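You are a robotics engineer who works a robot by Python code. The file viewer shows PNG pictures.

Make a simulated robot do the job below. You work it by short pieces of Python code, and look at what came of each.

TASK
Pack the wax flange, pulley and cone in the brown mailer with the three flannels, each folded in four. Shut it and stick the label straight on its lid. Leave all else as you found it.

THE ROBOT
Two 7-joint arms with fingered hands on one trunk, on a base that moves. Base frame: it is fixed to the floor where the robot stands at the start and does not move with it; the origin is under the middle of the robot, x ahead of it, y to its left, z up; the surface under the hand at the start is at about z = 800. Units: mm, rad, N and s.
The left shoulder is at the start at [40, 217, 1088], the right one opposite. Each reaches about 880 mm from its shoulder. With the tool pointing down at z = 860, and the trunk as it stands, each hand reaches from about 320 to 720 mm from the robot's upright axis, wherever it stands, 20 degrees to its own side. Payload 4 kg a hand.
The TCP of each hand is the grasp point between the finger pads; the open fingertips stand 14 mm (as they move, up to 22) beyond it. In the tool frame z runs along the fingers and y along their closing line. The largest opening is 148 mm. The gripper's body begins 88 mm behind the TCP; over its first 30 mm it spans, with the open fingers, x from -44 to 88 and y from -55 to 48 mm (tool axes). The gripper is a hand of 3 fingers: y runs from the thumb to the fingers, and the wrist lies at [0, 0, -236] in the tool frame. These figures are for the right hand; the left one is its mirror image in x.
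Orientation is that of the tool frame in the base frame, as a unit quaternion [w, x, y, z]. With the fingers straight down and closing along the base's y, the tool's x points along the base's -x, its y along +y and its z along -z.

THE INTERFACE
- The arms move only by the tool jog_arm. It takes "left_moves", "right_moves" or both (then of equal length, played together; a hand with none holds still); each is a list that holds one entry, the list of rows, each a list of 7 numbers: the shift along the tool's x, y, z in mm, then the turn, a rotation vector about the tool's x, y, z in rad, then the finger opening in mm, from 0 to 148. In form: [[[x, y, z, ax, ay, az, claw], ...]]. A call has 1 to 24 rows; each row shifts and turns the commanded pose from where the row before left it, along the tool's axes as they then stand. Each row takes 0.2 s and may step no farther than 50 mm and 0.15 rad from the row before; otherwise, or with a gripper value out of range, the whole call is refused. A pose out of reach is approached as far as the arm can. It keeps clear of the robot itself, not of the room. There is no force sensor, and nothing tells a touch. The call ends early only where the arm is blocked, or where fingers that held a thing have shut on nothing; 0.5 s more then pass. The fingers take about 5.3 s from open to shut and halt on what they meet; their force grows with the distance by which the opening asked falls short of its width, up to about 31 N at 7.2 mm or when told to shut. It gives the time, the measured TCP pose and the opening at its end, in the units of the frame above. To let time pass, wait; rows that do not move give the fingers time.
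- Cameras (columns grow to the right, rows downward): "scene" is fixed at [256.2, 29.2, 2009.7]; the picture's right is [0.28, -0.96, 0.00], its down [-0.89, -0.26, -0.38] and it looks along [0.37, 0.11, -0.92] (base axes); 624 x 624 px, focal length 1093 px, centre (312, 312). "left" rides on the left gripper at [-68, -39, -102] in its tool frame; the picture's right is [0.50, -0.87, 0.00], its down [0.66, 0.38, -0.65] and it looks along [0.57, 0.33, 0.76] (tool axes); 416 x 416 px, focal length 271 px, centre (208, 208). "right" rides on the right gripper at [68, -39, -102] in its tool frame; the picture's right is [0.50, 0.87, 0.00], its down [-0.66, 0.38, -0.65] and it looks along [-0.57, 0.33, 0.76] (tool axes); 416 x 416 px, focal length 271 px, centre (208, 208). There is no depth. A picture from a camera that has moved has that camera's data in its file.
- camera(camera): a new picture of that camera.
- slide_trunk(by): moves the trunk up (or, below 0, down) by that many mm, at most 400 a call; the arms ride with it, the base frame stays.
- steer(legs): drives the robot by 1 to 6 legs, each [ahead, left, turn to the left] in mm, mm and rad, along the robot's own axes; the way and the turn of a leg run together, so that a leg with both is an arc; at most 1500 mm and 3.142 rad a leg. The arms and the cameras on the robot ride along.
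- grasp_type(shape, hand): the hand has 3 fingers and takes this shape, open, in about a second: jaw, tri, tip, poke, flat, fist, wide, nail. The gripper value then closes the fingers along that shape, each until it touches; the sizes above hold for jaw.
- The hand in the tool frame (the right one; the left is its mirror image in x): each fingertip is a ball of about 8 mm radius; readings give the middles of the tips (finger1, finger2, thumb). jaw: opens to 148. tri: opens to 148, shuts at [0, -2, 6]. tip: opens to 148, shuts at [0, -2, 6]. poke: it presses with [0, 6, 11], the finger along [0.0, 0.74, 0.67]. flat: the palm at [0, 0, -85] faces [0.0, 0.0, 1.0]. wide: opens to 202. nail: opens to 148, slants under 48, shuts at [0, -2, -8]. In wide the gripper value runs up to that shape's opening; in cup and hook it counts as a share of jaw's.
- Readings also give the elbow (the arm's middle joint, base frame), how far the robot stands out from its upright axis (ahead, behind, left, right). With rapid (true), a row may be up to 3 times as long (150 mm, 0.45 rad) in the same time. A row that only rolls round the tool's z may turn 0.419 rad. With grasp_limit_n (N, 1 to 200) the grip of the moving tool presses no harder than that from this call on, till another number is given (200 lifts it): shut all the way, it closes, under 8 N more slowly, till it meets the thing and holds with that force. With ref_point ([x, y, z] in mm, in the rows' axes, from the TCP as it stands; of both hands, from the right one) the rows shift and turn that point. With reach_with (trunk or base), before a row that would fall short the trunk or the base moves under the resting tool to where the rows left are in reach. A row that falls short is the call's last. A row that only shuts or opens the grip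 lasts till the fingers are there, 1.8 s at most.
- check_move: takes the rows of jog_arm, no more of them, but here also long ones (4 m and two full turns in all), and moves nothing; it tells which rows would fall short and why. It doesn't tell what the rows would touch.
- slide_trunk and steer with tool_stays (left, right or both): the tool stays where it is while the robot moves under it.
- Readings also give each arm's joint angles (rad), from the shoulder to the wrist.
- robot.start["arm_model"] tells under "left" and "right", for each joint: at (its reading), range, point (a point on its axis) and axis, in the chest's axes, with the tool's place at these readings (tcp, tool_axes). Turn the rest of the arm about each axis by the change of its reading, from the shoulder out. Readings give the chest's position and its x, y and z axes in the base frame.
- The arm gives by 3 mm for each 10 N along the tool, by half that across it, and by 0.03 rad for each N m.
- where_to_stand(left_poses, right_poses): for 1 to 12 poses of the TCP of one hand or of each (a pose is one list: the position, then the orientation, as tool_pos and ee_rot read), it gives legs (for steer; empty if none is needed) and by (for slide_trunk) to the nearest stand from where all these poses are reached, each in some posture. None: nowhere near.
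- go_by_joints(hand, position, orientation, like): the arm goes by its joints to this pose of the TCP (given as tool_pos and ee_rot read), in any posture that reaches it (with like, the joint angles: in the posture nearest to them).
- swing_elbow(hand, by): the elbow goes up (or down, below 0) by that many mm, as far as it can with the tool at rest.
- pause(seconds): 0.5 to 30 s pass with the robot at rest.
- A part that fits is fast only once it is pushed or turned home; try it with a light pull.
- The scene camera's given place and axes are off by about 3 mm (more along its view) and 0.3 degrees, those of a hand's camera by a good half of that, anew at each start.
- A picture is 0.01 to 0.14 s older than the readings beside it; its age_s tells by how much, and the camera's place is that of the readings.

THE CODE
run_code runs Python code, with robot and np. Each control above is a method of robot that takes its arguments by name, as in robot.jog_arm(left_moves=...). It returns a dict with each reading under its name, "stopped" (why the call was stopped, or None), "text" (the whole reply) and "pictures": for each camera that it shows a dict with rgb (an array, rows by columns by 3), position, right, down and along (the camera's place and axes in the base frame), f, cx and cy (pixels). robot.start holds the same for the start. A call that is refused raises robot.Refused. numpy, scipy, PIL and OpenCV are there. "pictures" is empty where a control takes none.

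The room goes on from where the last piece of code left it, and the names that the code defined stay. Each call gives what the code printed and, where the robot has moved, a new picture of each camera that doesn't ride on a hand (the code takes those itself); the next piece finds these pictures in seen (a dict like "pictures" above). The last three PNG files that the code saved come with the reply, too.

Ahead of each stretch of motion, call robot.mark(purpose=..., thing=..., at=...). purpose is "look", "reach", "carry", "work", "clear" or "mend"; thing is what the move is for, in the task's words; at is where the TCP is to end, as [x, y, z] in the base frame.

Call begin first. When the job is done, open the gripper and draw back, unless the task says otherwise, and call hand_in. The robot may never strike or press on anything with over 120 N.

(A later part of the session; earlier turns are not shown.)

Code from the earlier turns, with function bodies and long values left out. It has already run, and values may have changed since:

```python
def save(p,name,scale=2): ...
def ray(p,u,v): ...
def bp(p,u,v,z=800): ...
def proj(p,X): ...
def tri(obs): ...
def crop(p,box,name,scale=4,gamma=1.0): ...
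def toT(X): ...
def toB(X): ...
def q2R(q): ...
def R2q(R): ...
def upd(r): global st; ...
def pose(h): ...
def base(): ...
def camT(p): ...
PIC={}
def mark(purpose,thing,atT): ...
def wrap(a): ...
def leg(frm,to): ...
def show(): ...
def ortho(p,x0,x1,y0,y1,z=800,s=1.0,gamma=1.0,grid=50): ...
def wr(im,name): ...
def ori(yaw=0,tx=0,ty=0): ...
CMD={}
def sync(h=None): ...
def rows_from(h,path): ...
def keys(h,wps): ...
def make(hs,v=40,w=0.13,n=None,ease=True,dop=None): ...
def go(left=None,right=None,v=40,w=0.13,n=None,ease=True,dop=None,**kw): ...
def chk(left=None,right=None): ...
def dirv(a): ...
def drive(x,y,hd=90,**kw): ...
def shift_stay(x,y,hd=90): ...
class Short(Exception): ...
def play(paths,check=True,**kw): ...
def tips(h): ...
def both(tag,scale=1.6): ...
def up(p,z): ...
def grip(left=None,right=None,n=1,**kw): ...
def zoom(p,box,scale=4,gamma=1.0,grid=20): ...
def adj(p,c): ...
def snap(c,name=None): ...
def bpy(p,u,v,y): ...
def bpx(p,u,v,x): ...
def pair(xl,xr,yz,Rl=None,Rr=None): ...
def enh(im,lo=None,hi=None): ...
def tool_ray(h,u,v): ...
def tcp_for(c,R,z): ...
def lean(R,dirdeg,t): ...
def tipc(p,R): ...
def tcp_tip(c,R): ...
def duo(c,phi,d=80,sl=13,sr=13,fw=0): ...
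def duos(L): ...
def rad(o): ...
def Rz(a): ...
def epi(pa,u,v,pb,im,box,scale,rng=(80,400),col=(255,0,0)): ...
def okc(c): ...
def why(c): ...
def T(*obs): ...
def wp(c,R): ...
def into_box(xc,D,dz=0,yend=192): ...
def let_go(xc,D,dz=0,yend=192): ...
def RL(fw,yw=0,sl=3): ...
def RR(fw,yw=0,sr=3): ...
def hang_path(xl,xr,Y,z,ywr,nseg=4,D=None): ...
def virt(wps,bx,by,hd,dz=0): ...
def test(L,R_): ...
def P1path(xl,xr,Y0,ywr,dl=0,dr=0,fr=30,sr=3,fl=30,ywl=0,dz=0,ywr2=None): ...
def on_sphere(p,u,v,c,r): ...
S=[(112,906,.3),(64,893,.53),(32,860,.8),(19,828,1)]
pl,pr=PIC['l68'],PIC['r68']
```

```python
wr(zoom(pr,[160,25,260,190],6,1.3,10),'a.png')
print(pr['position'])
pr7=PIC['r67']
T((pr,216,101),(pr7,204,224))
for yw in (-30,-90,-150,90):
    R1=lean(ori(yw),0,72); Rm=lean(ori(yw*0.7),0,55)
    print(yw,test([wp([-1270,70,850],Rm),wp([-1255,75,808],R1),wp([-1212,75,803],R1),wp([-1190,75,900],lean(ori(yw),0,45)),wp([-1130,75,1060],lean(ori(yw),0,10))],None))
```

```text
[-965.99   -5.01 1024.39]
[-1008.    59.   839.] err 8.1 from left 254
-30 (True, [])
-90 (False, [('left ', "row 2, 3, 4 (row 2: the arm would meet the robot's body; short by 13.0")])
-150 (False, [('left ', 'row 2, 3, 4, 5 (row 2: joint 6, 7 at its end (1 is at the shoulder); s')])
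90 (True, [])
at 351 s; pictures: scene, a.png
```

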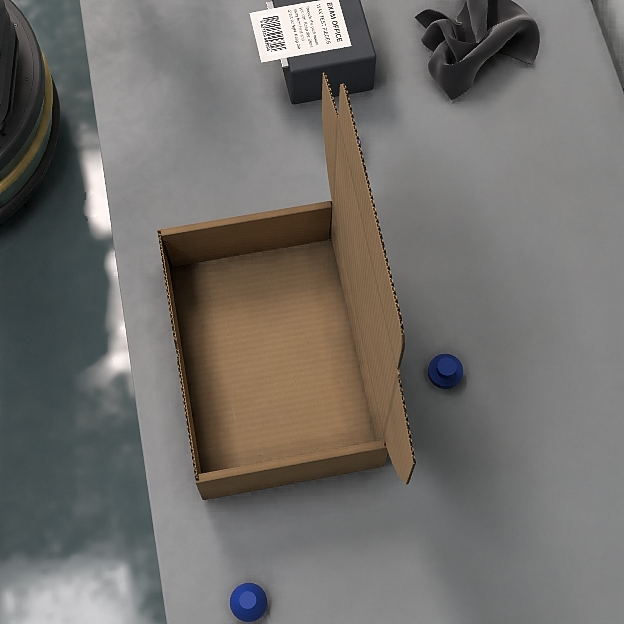

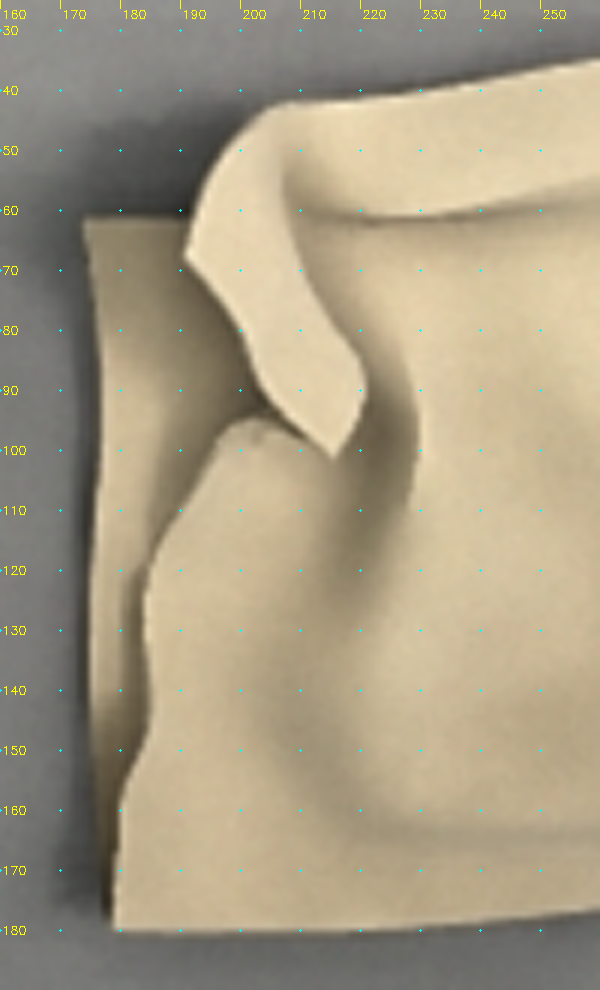

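```python
R1=Rz(4)@lean(ori(-30),0,72)
mark('reach','cream flannel',[-1213,77,803])
go(left=[wp([-1275,70,855],Rz(2)@lean(ori(-25),0,52))+(54,),wp([-1262,73,806],R1)+(54,)],
   right=[wp([-1005,80,895],RR(0,-85,5))+(40,),wp([-1035,85,865],RR(0,-60,-5))+(22,)],v=22)
show(); both('69')
pl,pr=PIC['l69'],PIC['r69']
```

```text
left at [-1266.9    70.    806.7] err [ 1.  -0.8 -0.2] rot err [0.002, -0.001, -0.005] open 52.6
right at [-1037.2    84.2   870.3] err [ 0.   0.2 -0.5] rot err [-0.003, -0.003, 0.0] open 22.0
t 353.9 base [-1257.  -421.] 80.0 chest z 1085.4
left [-1266.9    70.    806.7] y [-0.1  -0.87 -0.48] z [ 0.95  0.06 -0.31] open 52.6 jaw q [0.588, 0.848, -0.826, 1.824, 2.19, -0.819, -2.962] elb [-1693.  -142.   883.]
right [-1037.2    84.2   870.3] y [-0.86 -0.5  -0.08] z [ 0.09 -0.   -1.  ] open 22.0 jaw q [1.606, 0.442, -1.555, 1.562, -2.292, 2.065, 1.29] elb [-852. -107. 1098.]
at 354 s; pictures: scene, hands.png
```

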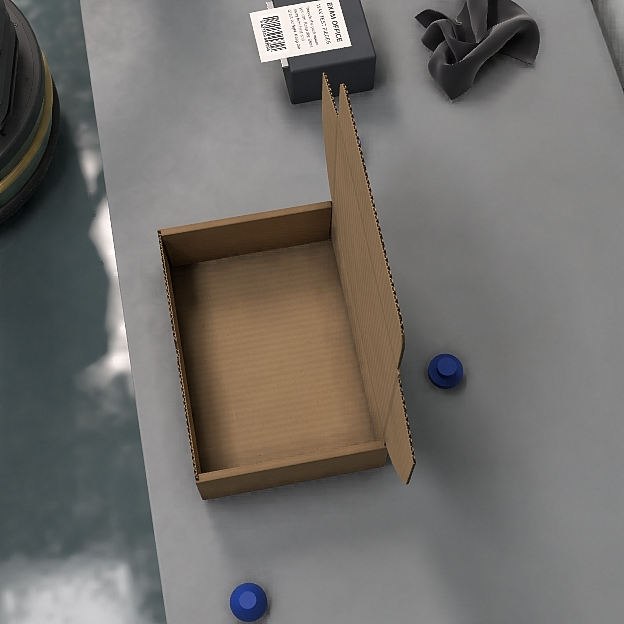

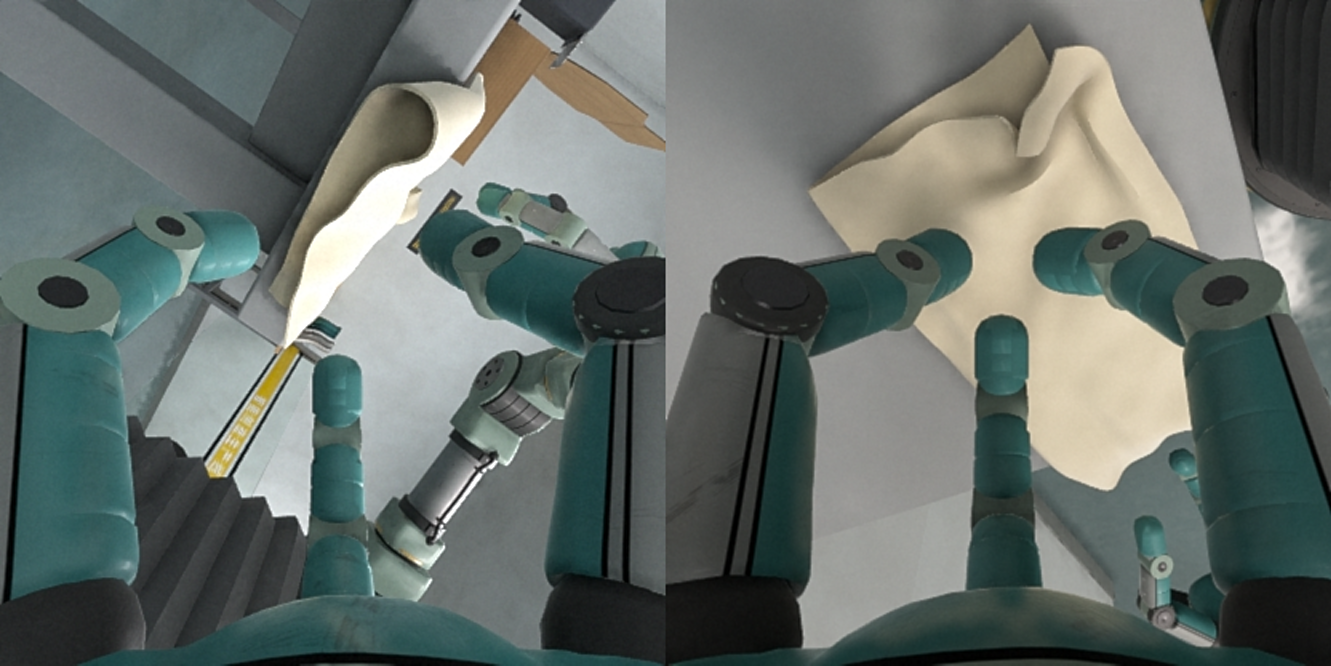

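```python
pl8,pr8=PIC['l68'],PIC['r68']
wr(zoom(pl,[155,35,315,230],5,1.2,10),'a.png')
print('top corner'); T((pl,176,219),(pl8,167,126))
for uv in [(200,146),(225,122),(245,104),(268,93),(272,68),(240,53),(216,82),(195,122),(180,160),(169,181)]:
    print(uv,[np.round(bpx(pl,*uv,x)).tolist() for x in (-1228,-1220)])
print('crinkle'); T((pr,221,97),(pr8,216,101)); T((pr,244,29),(pr8,191,68)); T((pr,268,30),(pr8,205,43)); T((pr,228,15),(pr8,174,61)); T((pr,90,119),(pr8,179,180))
```

```text
top corner
[-1219.    11.   801.] err 0.9 from left 76
(200, 146) [[-1228.0, 71.0, 788.0], [-1220.0, 67.0, 787.0]]
(225, 122) [[-1228.0, 90.0, 793.0], [-1220.0, 88.0, 792.0]]
(245, 104) [[-1228.0, 104.0, 796.0], [-1220.0, 103.0, 796.0]]
(268, 93) [[-1228.0, 115.0, 803.0], [-1220.0, 114.0, 803.0]]
(272, 68) [[-1228.0, 125.0, 798.0], [-1220.0, 125.0, 798.0]]
(240, 53) [[-1228.0, 122.0, 781.0], [-1220.0, 121.0, 780.0]]
(216, 82) [[-1228.0, 104.0, 778.0], [-1220.0, 103.0, 776.0]]
(195, 122) [[-1228.0, 81.0, 779.0], [-1220.0, 78.0, 777.0]]
(180, 160) [[-1228.0, 56.0, 782.0], [-1220.0, 52.0, 781.0]]
(169, 181) [[-1228.0, 39.0, 783.0], [-1220.0, 34.0, 782.0]]
crinkle
[-1013.    65.   828.] err 0.6 from left 255
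[-992.   42.  836.] err 1.8 from left 278
[-1001.    30.   819.] err 4.8 from left 269
[-984.   45.  805.] err 0.6 from left 284
[-987.  133.  830.] err 0.1 from left 288
at 354 s; pictures: a.png
```

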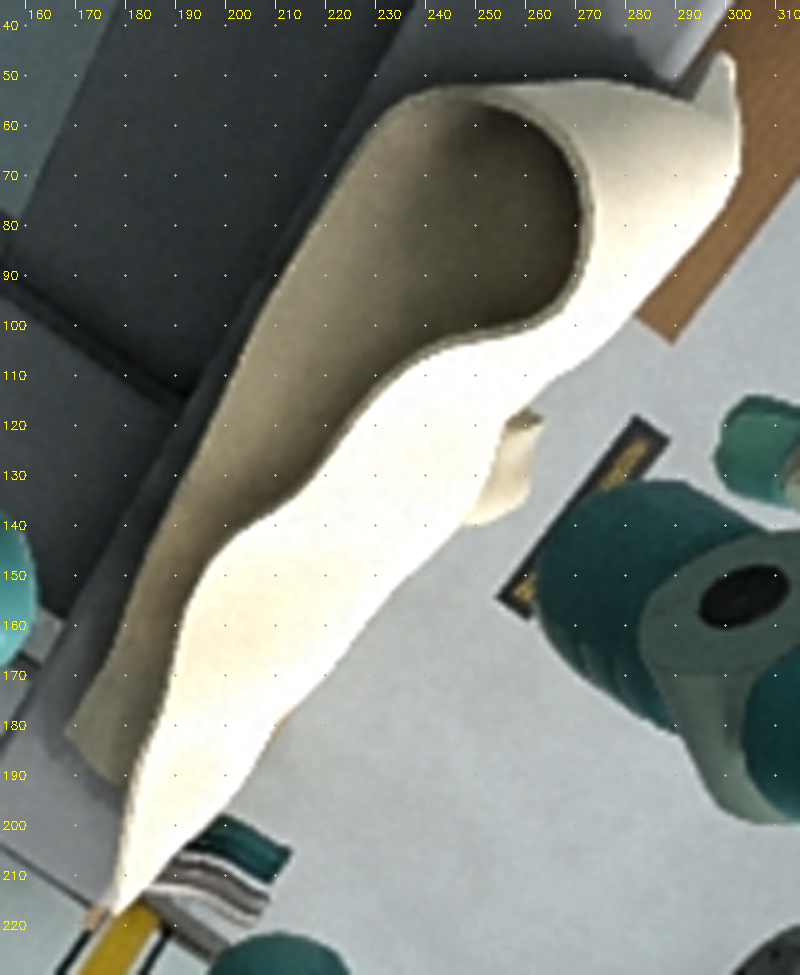

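```python
R1=Rz(4)@lean(ori(-28),0,70)
mark('reach','cream flannel',[-1213,76,803])
Rw=ori(-87)
go(left=[wp([-1245,74,803],R1)+(68,),wp([-1212,76,802],R1)+(68,)],
   right=[wp([-1090,88,868],ori(-75))+(60,),wp([-1140,89,860],Rw)+(90,)],v=18)
show(); both('70'); print(tips('left'),tips('right'))
```

```text
left at [-1216.7    73.1   803.1] err [ 1.1 -0.8 -0.1] rot err [0.004, 0.001, -0.002] open 65.6
right at [-1142.1    89.2   865.9] err [-0.1  0.3 -0.1] rot err [0.001, -0.002, 0.001] open 90.0
t 355.6 base [-1257.  -421.] 80.0 chest z 1085.7
left [-1216.7    73.1   803.1] y [-0.1  -0.89 -0.44] z [ 0.94  0.07 -0.34] open 65.6 jaw q [0.646, 0.731, -0.873, 1.822, 1.962, -0.808, -2.723] elb [-1655.  -120.   869.]
right [-1142.1    89.2   865.9] y [-1.   -0.05 -0.  ] z [ 0.  0. -1.] open 90.0 jaw q [1.511, 0.244, -1.417, 1.491, -2.367, 2.107, 1.855] elb [-917.  -77. 1070.]
[[-1225.62    71.27   762.1 ]
 [-1201.45    39.52   820.71]
 [-1206.26   110.87   819.96]] [[-1165.32    41.86   858.91]
 [-1170.24   133.52   859.8 ]
 [-1089.48    91.58   861.09]]
at 356 s; pictures: scene, hands.png
```

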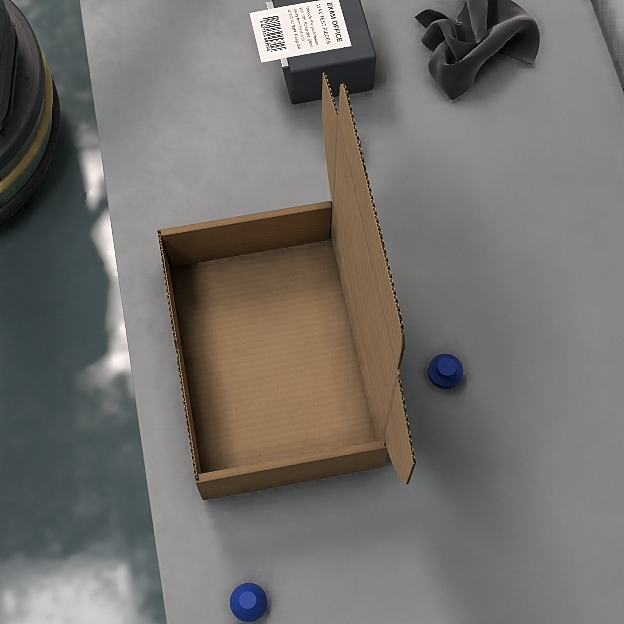

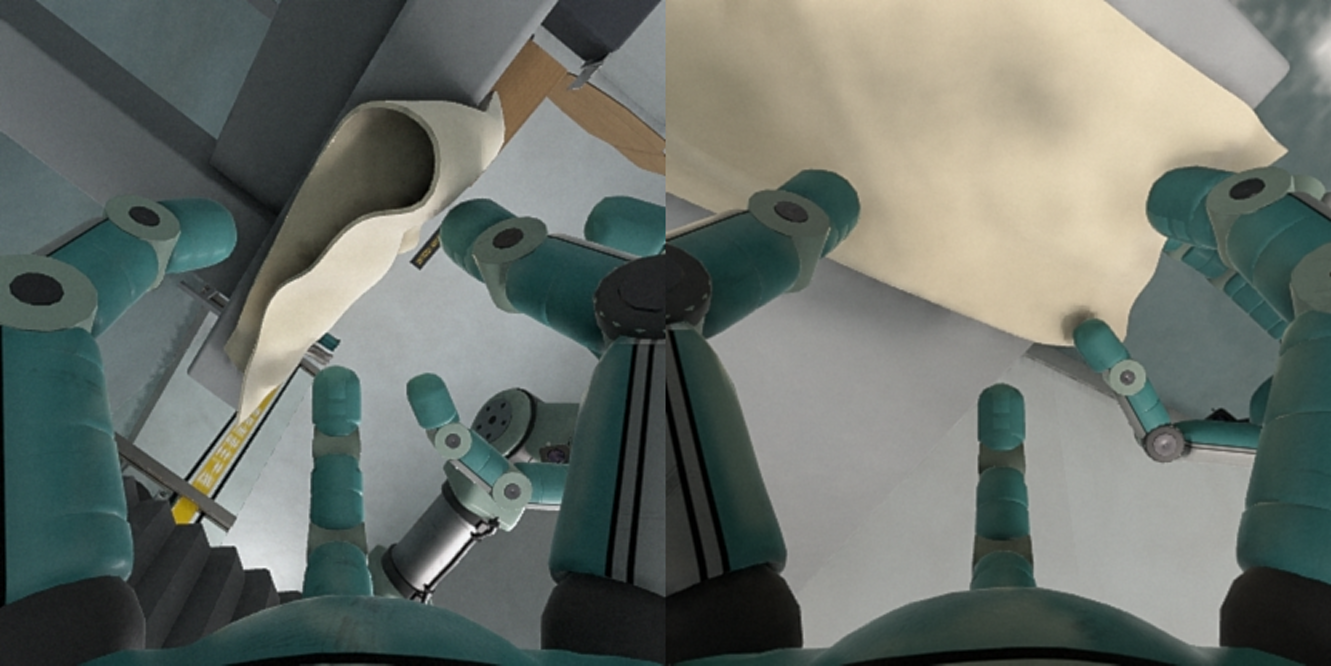

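```python
p0,p1=PIC['l69'],PIC['l70']
T((p0,169,181),(p1,141,219)); T((p0,240,53),(p1,229,64)); T((p0,197,143),(p1,175,178)); T((p0,240,105),(p1,232,134)); T((p0,176,219),(p1,150,264))
wr(zoom(p1,[130,50,320,280],4,1.2,10),'a.png')
```

```text
[-1205.    25.   781.] err 0.4 from left 54
[-1225.   122.   780.] err 0.1 from left 54
[-1211.    65.   785.] err 0.7 from left 21
[-1211.    99.   795.] err 1.2 from left 28
[-1206.     1.   801.] err 0.5 from left 73
at 356 s; pictures: a.png
```

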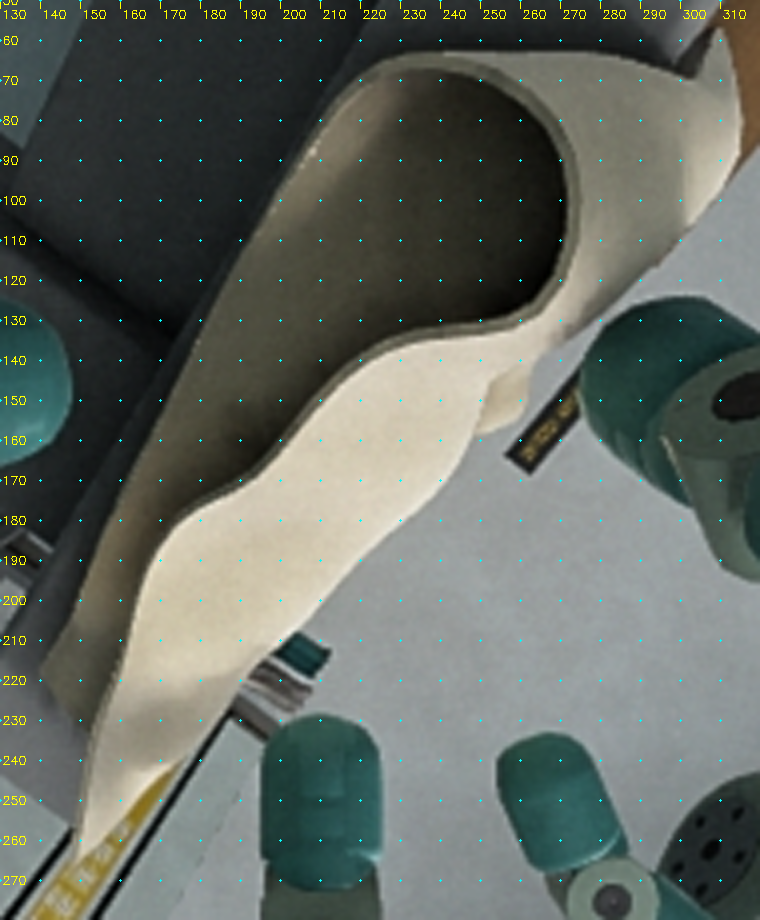

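```python
R1=Rz(3)@lean(ori(-26),0,76)
go(left=[wp([-1201.5,77,800],R1)+(66,),wp([-1207,77,806],R1)+(26,)],v=8,dop=8)
both('71'); print(tips('left')); show()
```

```text
left at [-1211.8    74.3   806.9] err [ 1.1 -0.5  0.3] rot err [0.003, -0.0, 0.003] open 26.4
[[-1213.04    73.12   793.78]
 [-1207.97    65.1    811.86]
 [-1207.95    89.75   813.42]]
t 358.7 base [-1257.  -421.] 80.0 chest z 1086.5
left [-1211.8    74.3   806.9] y [-0.06 -0.9  -0.43] z [ 0.97  0.05 -0.24] open 26.4 jaw q [0.552, 0.667, -0.749, 1.766, 2.082, -0.857, -2.845] elb [-1641.  -135.   844.]
right [-1142.1    89.2   865.7] y [-1.   -0.06 -0.  ] z [ 0.  0. -1.] open 90.0 jaw q [1.51, 0.246, -1.417, 1.492, -2.367, 2.105, 1.854] elb [-917.  -77. 1070.]
at 359 s; pictures: scene, hands.png
```

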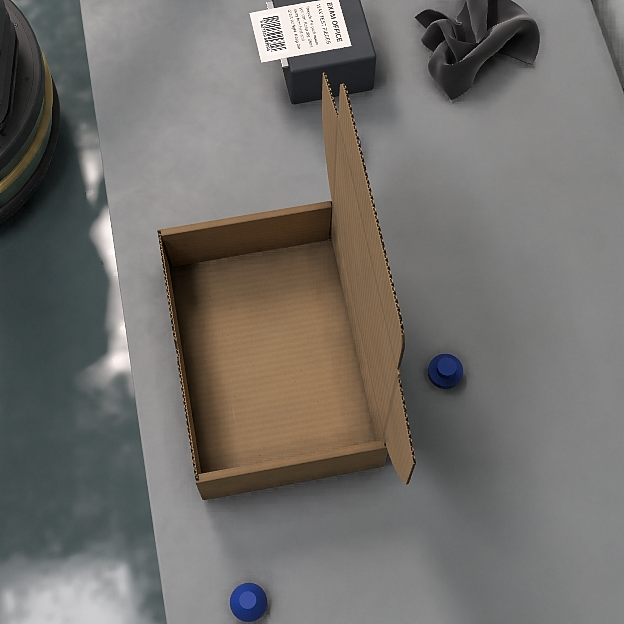

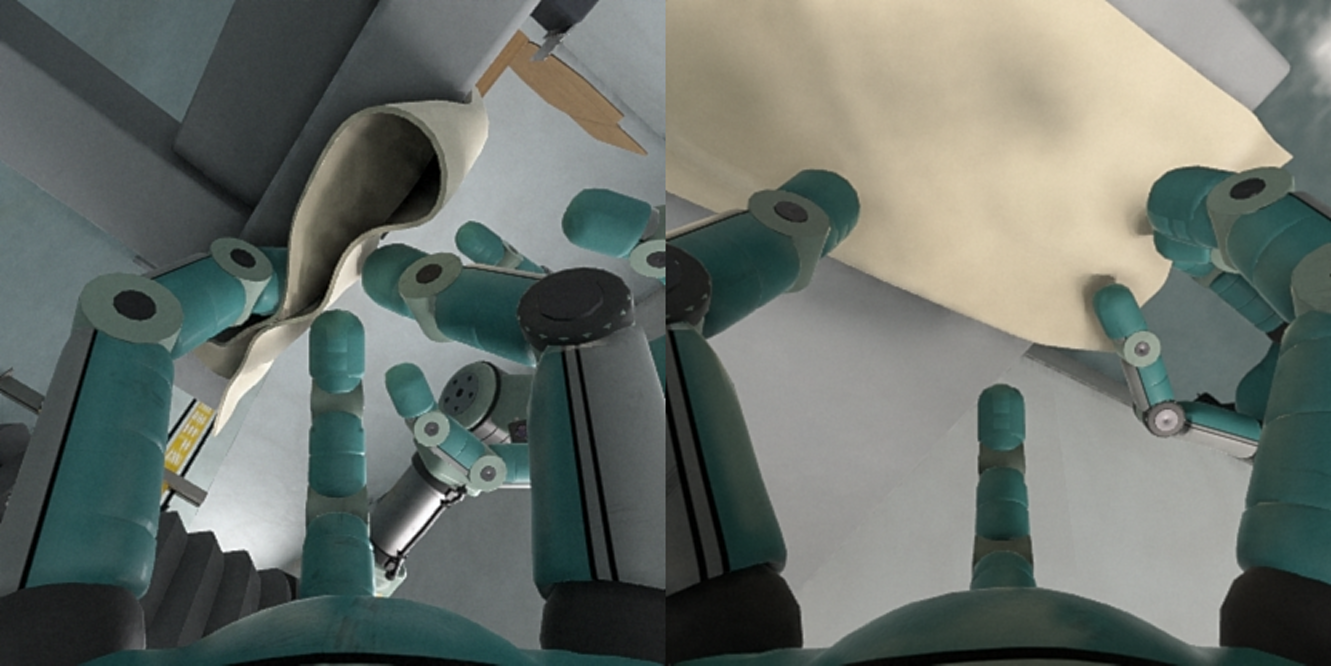

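```python
grip(left=0)
both('72'); print(tips('left'))
```

```text
left at [-1213.9    74.4   807.1] err [-1.  -0.5  0.5] rot err [0.003, 0.001, 0.003] open 0.0
[[-1208.17    73.78   796.01]
 [-1203.95    69.68   809.47]
 [-1207.12    80.28   807.87]]
at 361 s; pictures: scene, hands.png
```

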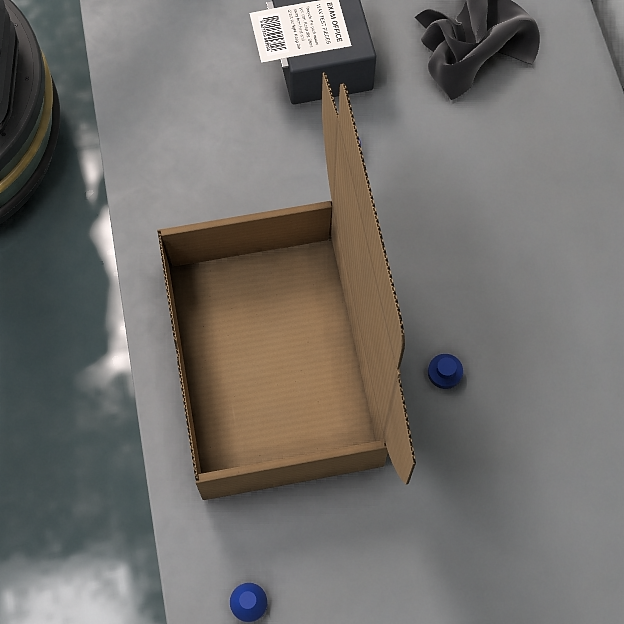

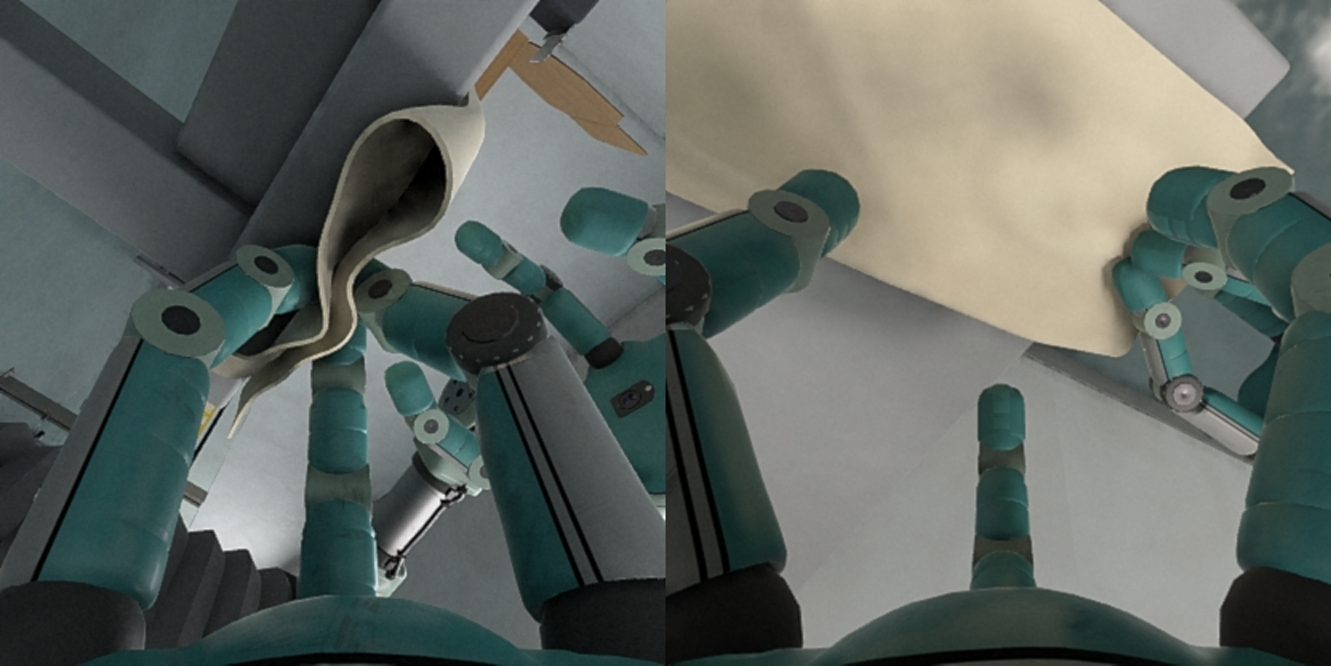

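```python
mark('work','cream flannel',[-940,97,820])
Rw=ori(-87)
go(right=[wp([-1140,83,822],Rw),wp([-1125,84,814],Rw),wp([-1040,91,814],Rw),wp([-950,96,814],Rw),wp([-935,97,825],Rw),wp([-930,97,870],ori(-80))],v=18)
both('73'); 
pl,pr=PIC['l73'],PIC['r73']
wr(ortho(pr,-1280,-900,-20,260,804,2),'a.png')
```

```text
right at [-931.9   96.3  875.4] err [ 0.1 -0.4 -0.6] rot err [-0.002, -0.001, -0.003] open 90.8
at 365 s; pictures: scene, hands.png, a.png
```

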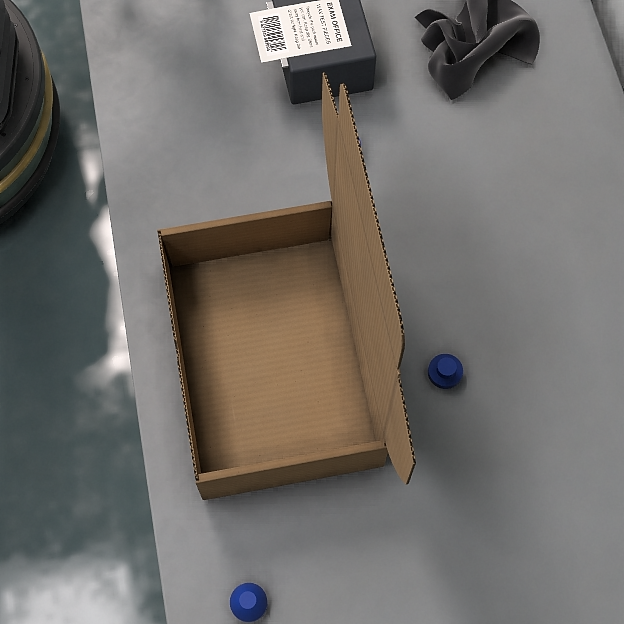

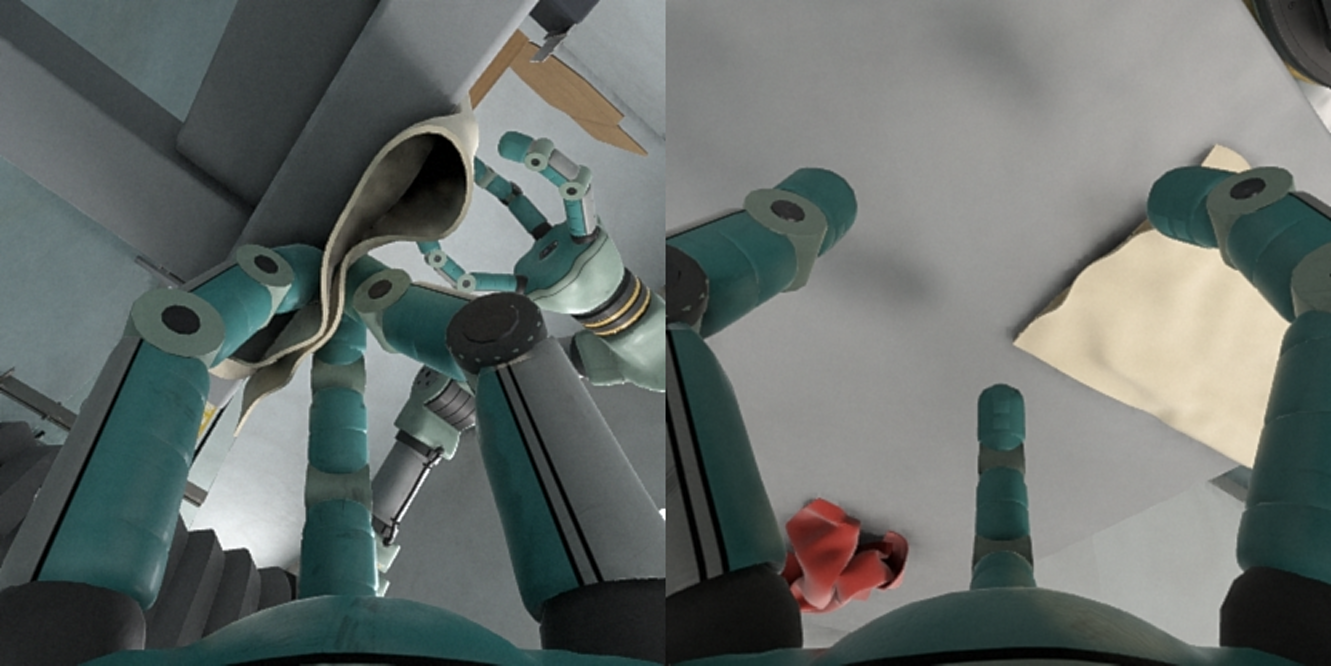

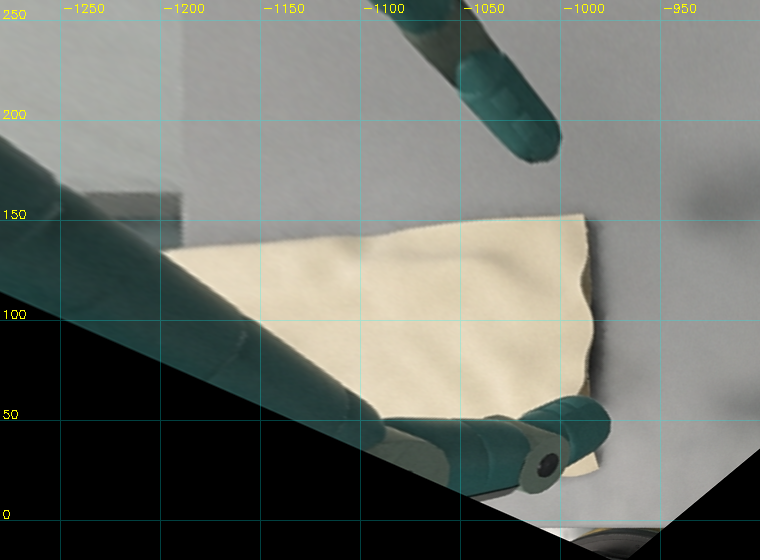

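```python
def R2(l,yw=-26,az=3.5): return Rz(az)@lean(ori(yw),0,l)
def arc2(S,x0=-1207,y0=77,az=3.5,yw=-26): return [wp([x,y0+(x-x0)*np.tan(np.radians(az)),z],R2(l,yw,az)) for x,z,l in S]
S1=[(-1202,835,62),(-1172,880,36),(-1128,905,12)]
S2=[(-1085,906,-4),(-1044,892,-15),(-1013,860,-25),(-1001,832,-30),(-999,818,-30)]
for bx,by,hd in [(-1050,-400,90),(-1000,-400,90),(-1000,-380,85),(-1050,-380,80),(-950,-420,90)]:
    print(bx,by,hd,test(virt(arc2(S1[-1:]+S2),bx,by,hd),None))
mark('work','cream flannel',[-1128,82,905])
go(left=arc2(S1),right=[wp([-925,92,890],ori(-75))+(80,),wp([-915,75,930],ori(-65))+(70,),wp([-905,60,950],ori(-60,-8,0))+(60,)],v=18)
show(); both('74')
pl,pr=PIC['l74'],PIC['r74']
wr(np.hstack([ortho(pl,-1240,-900,-20,260,804,2),ortho(pr,-1240,-900,-20,260,804,2)]),'a.png')
```

```text
-1050 -400 90 (True, [])
-1000 -400 90 (True, [])
-1000 -380 85 (True, [])
-1050 -380 80 (True, [])
-950 -420 90 (True, [])
left at [-1128.6    79.5   910.4] err [ 1.3 -0.4 -0.3] rot err [0.004, 0.001, -0.003] open 0.0
right at [-905.2   59.4  956. ] err [ 0.7  0.4 -0.2] rot err [-0.001, -0.004, -0.0] open 59.2
t 368.2 base [-1257.  -421.] 80.0 chest z 1086.0
left [-1128.6    79.5   910.4] y [-0.38 -0.92 -0.09] z [ 0.21  0.02 -0.98] open 0.0 jaw q [1.637, 0.223, -1.484, 1.536, 2.173, -1.763, -1.496] elb [-1453.    20.  1114.]
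right [-905.2   59.4  956. ] y [-0.86 -0.5   0.12] z [-0.14 -0.   -0.99] open 59.2 jaw q [1.717, 0.785, -1.464, 1.504, -2.093, 2.115, 0.899] elb [-757. -191. 1131.]
at 368 s; pictures: scene, hands.png, a.png
```

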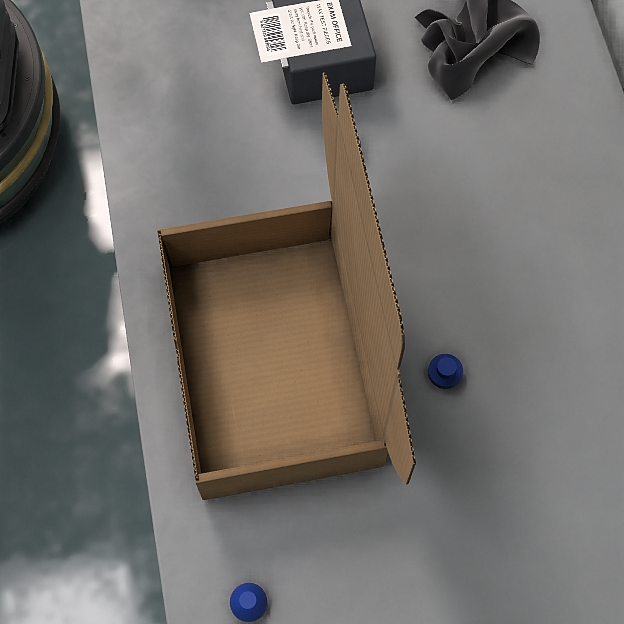

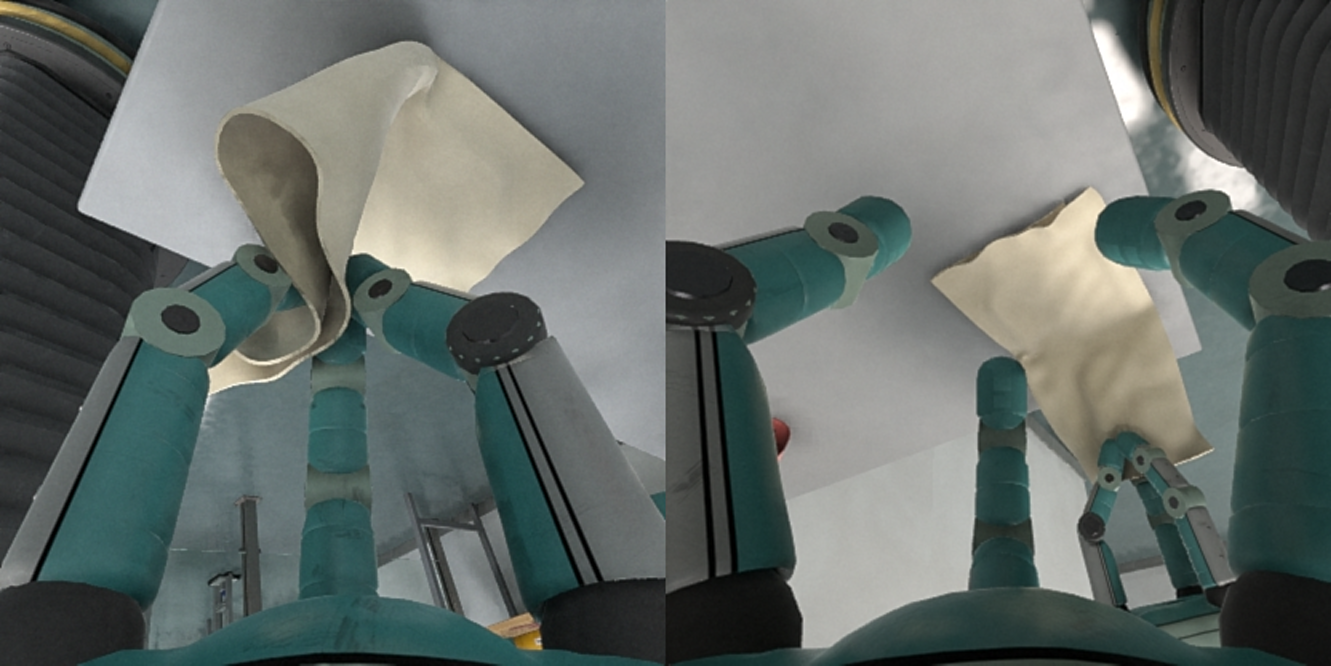

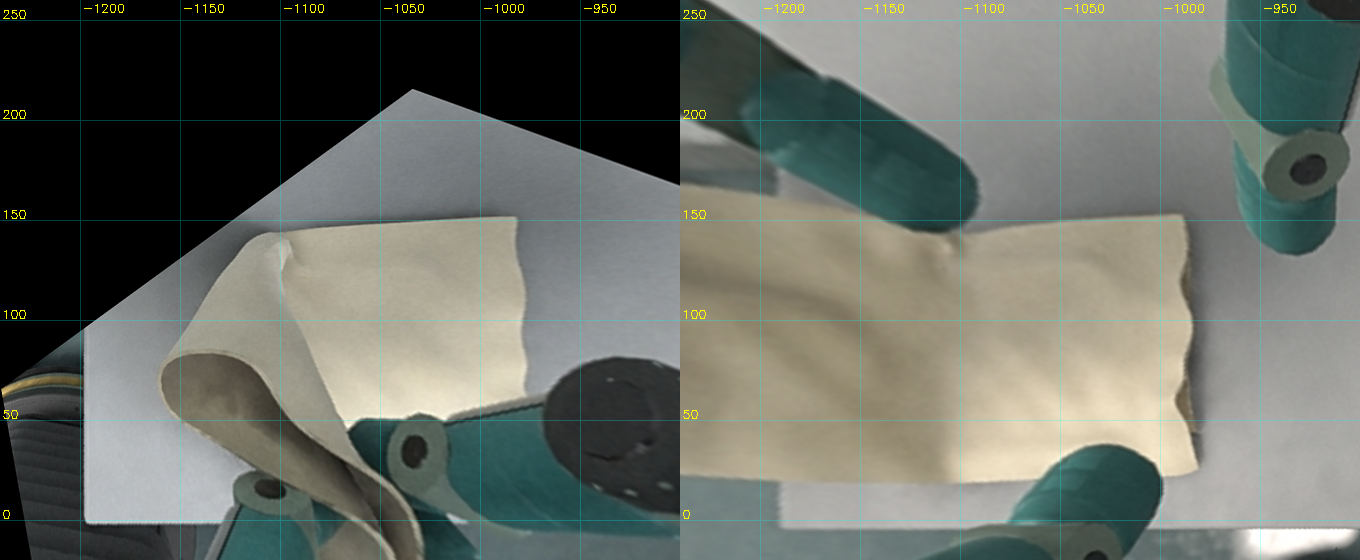

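```python
def Rfront(az,l,yw): return Rz(az)@lean(ori(yw),0,l)   # az: pointing direction, l: lean from vertical
for bx,by,hd in [(-1030,-430,90),(-1030,-470,90),(-980,-450,90),(-930,-430,90)]:
    print(bx,by,hd,'fold',test(virt(arc2(S1[-1:]+S2),bx,by,hd),None))
    for az in (90,70):
        R_=Rfront(az,68,-30)
        W=arc2(S1[-1:]+S2[2:3])+[wp([-1020,40,900],Rfront(az*0.5,20,-30)),wp([-1045,-50,850],Rfront(az*0.9,55,-30)),wp([-1045,-45,803],R_),wp([-1045,-3,803],R_)]
        print('   clamp az',az,test(virt(W,bx,by,hd),None))
```

```text
-1030 -430 90 fold (True, [])
   clamp az 90 (False, [('left ', 'row 4, 5 (row 4: joint 4 at its end (1 is at the shoulder); short by 3')])
   clamp az 70 (False, [('left ', 'row 4, 5, 6 (row 4: joint 4 at its end (1 is at the shoulder); short b')])
-1030 -470 90 fold (False, [('left ', 'row 6 (row 6: joint 2 at its end (1 is at the shoulder); short by 14.0')])
   clamp az 90 (True, [])
   clamp az 70 (False, [('left ', 'row 4, 5 (row 4: joint 4 at its end (1 is at the shoulder); short by 1')])
-980 -450 90 fold (True, [])
   clamp az 90 (False, [('left ', 'row 4, 5, 6 (row 4: joint 4 at its end (1 is at the shoulder); short b')])
   clamp az 70 (False, [('left ', 'row 4, 5, 6 (row 4: joint 4 at its end (1 is at the shoulder); short b')])
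-930 -430 90 fold (True, [])
   clamp az 90 (False, [('left ', 'row 4, 5, 6 (row 4: joint 4 at its end (1 is at the shoulder); short b')])
   clamp az 70 (False, [('left ', 'row 4, 5, 6 (row 4: joint 4 at its end (1 is at the shoulder); short b')])
at 368 s; pictures: scene
```

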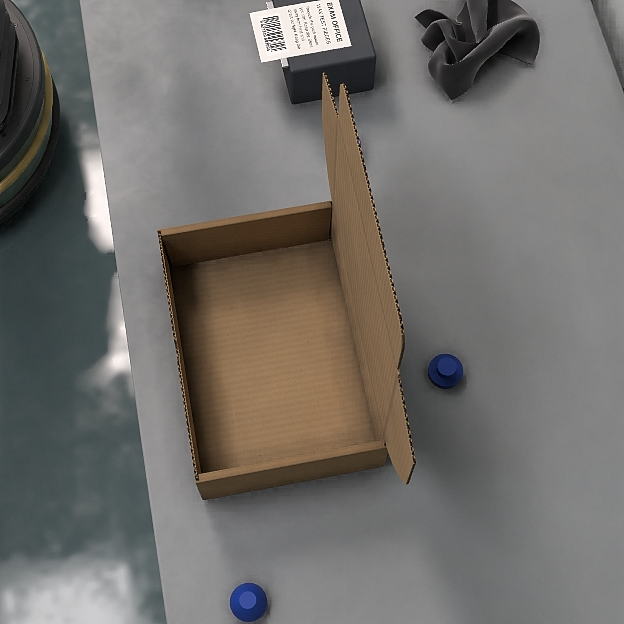

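```python
print(test(virt(arc2(S1[-1:]+S2),-1015,-450,90),None))
mark('work','cream flannel',[-1001,90,832])
keep=CMD['left']
drive(-1015,-450,90,tool_stays='left'); show()
go(left=arc2(S2[:4]),v=16)
both('75')
pl,pr=PIC['l75'],PIC['r75']
wr(np.hstack([ortho(pl,-1200,-900,-20,260,806,2),ortho(pr,-1200,-900,-20,260,806,2)]),'a.png')
```

```text
(True, [])
t 373.6 base [-1019.  -452.] 90.1 chest z 1086.0
left [-1129.7    79.9   910.1] y [-0.37 -0.92 -0.09] z [ 0.21  0.01 -0.98] open 0.0 jaw q [1.581, 0.565, -1.401, 1.63, 2.276, -1.885, -1.859] elb [-1405.   -87.  1095.]
right [-753.8   85.4  955.7] y [-0.76 -0.64  0.12] z [-0.13 -0.02 -0.99] open 59.2 jaw q [1.717, 0.785, -1.464, 1.506, -2.091, 2.115, 0.901] elb [-564. -135. 1131.]
left at [-998.4   88.2  837.2] err [ 0.3  0.2 -0.4] rot err [0.002, -0.0, 0.002] open 0.0
at 377 s; pictures: scene, hands.png, a.png
```

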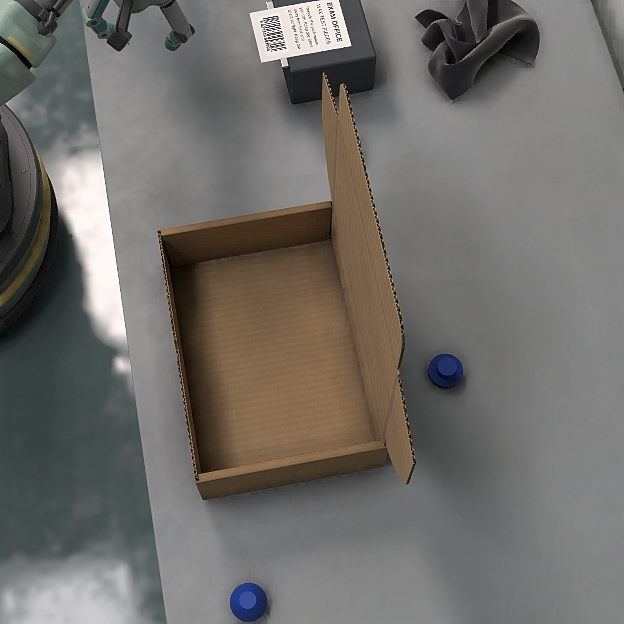

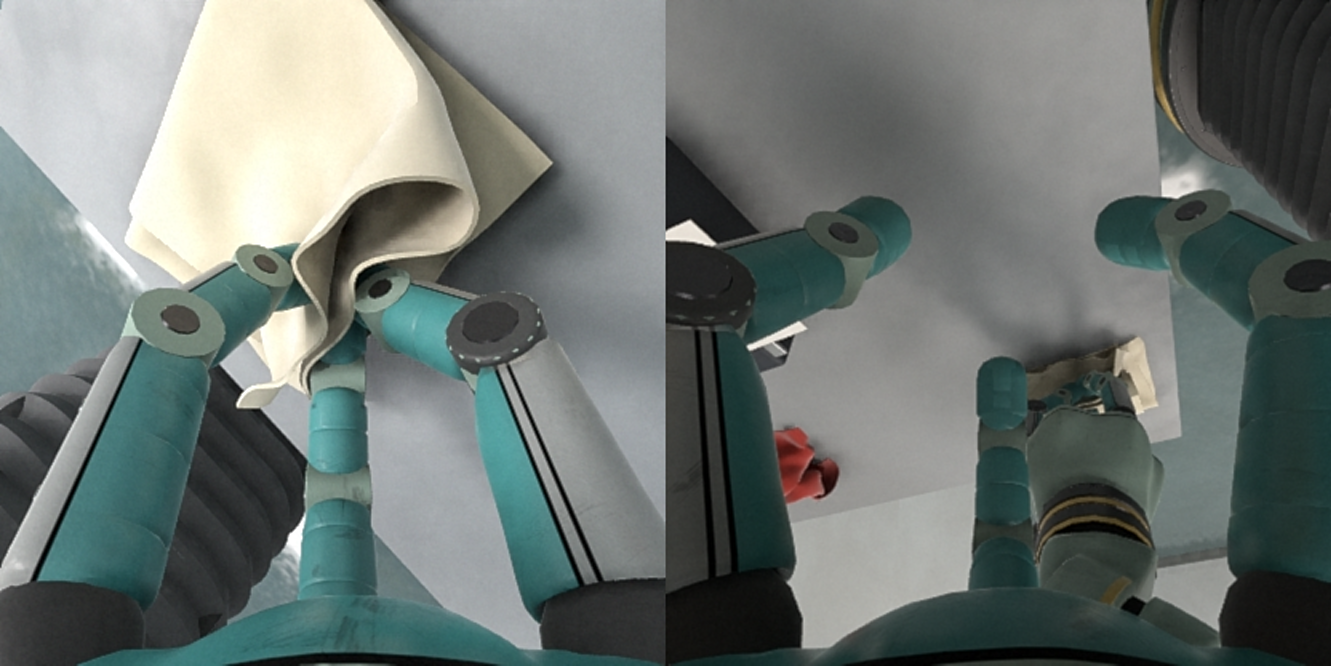

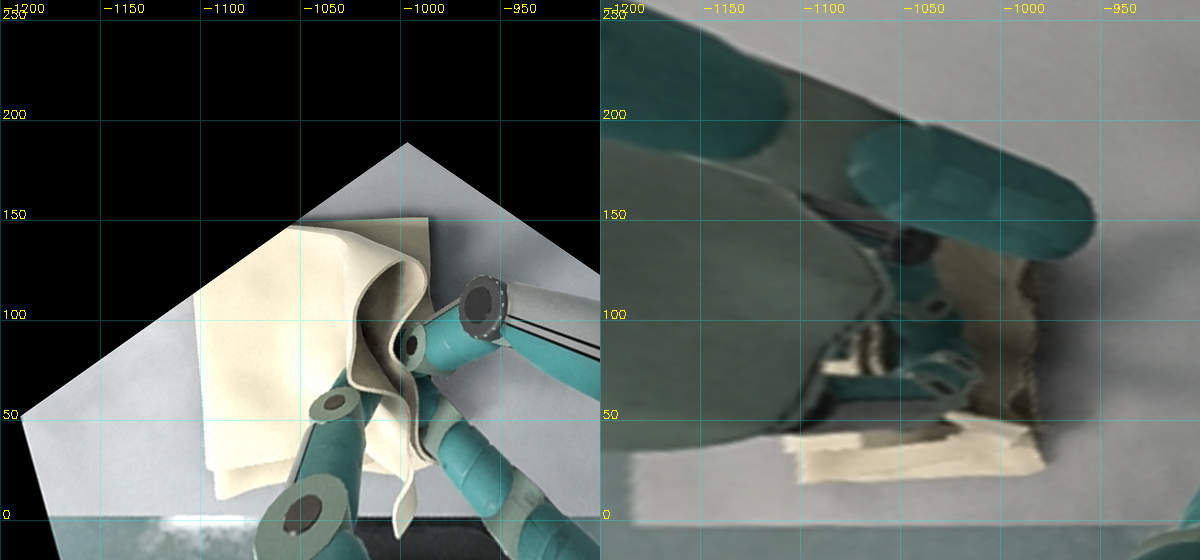

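```python
mark('work','cream flannel',[-1000,87,820])
go(left=[wp([-1001,87,820],R2(-30))],v=12)
mark('clear','cream flannel',[-975,60,900])
grip(left=28)
go(left=[wp([-996,87,823],R2(-16))+(54,),wp([-985,87,850],R2(-6))+(62,),wp([-1000,60,905],lean(R2(0),90,10))+(62,)],v=16)
both('76')
pl,pr=PIC['l76'],PIC['r76']
wr(np.hstack([ortho(pl,-1200,-900,-20,260,812,2),ortho(pr,-1200,-900,-20,260,812,2)]),'a.png')
```

```text
left at [-999.2   85.2  826.1] err [-0.5 -0.1  0.5] rot err [0.002, -0.0, 0.002] open 0.0
left at [-999.1   85.3  825.9] err [-0.5 -0.1  0.3] rot err [0.002, -0.0, 0.002] open 27.4
left at [-1001.3    57.1   911.2] err [-0.6 -0.1  0.6] rot err [0.006, -0.002, 0.002] open 60.4
at 381 s; pictures: scene, hands.png, a.png
```

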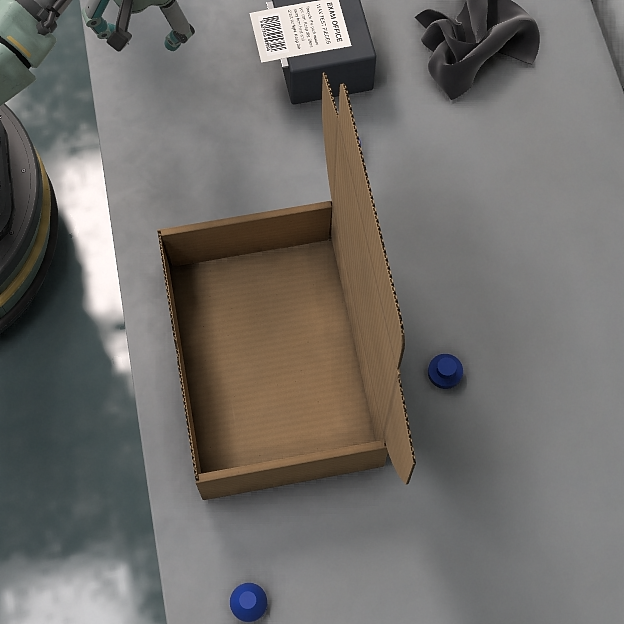

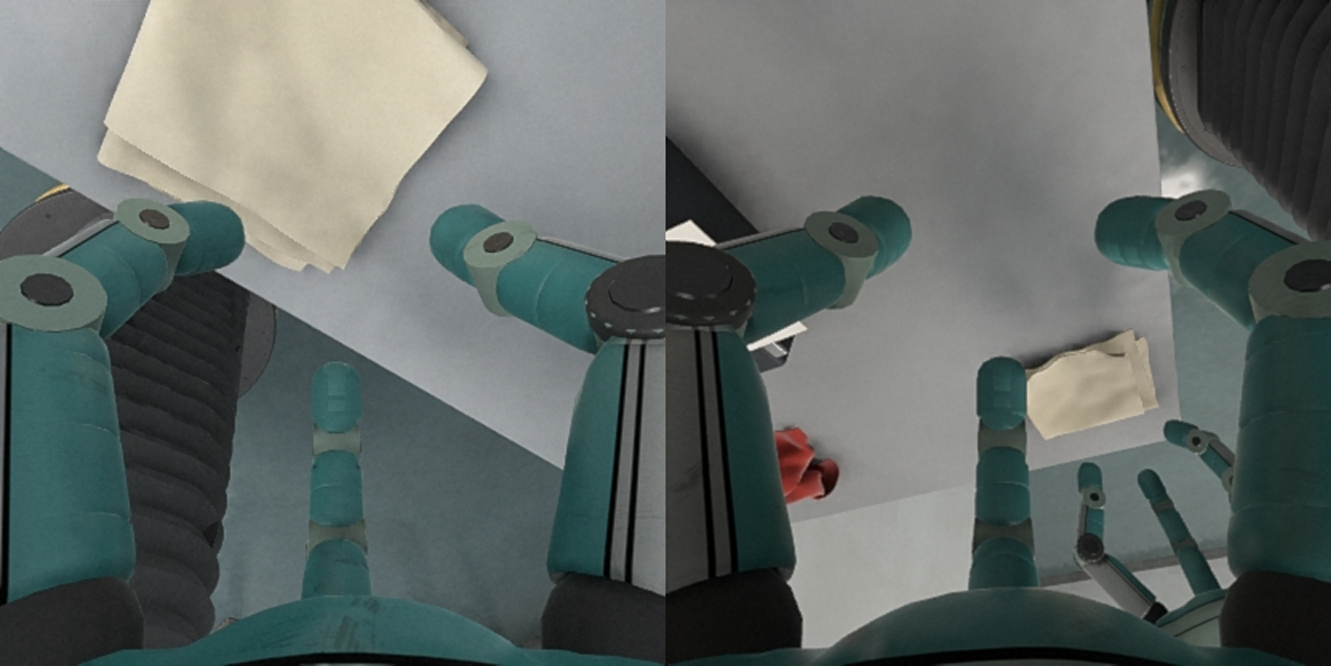

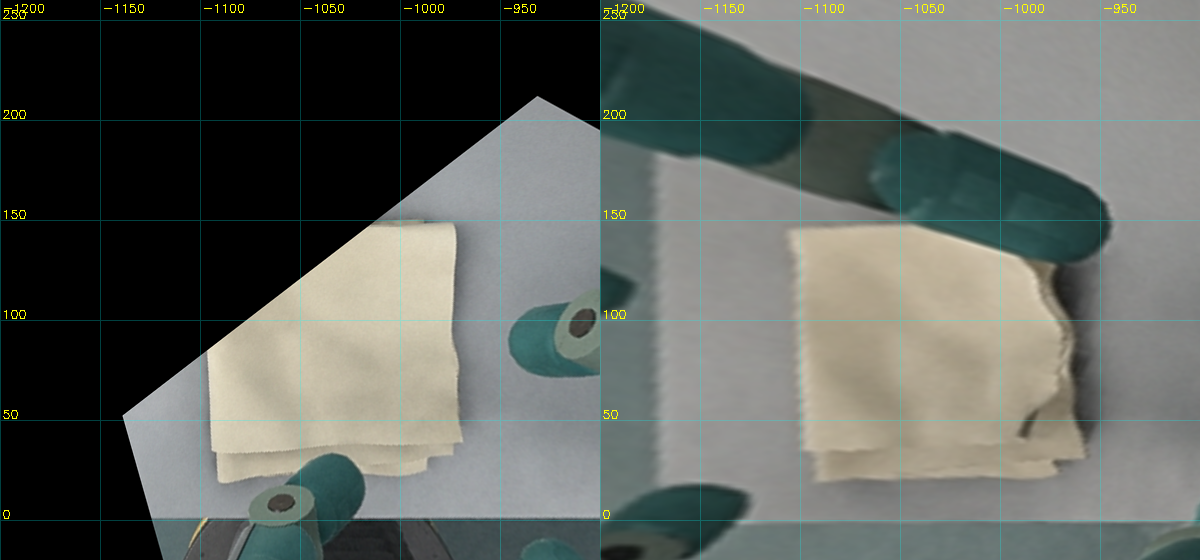

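```python
mark('work','cream flannel',[-1050,38,820])
R0=R2(0)
go(left=[wp([-1045,104,850],R0)+(60,),wp([-1050,108,822],R0),wp([-1050,108,813.5],R0)],v=18)
go(left=[wp([-1050,38,813.5],R0)],v=14)
both('77')
pl,pr=PIC['l77'],PIC['r77']
wr(np.hstack([ortho(pl,-1200,-900,-80,200,810,2),ortho(pr,-1200,-900,-80,200,810,2)]),'a.png')
```

```text
left at [-1051.9   106.2   821.6] err [-1.1  0.1  2.1] rot err [0.005, 0.002, 0.002] open 59.2
left at [-1051.9    35.9   820.1] err [-1.1 -0.2  0.6] rot err [0.005, 0.002, 0.002] open 59.4
at 385 s; pictures: scene, hands.png, a.png
```

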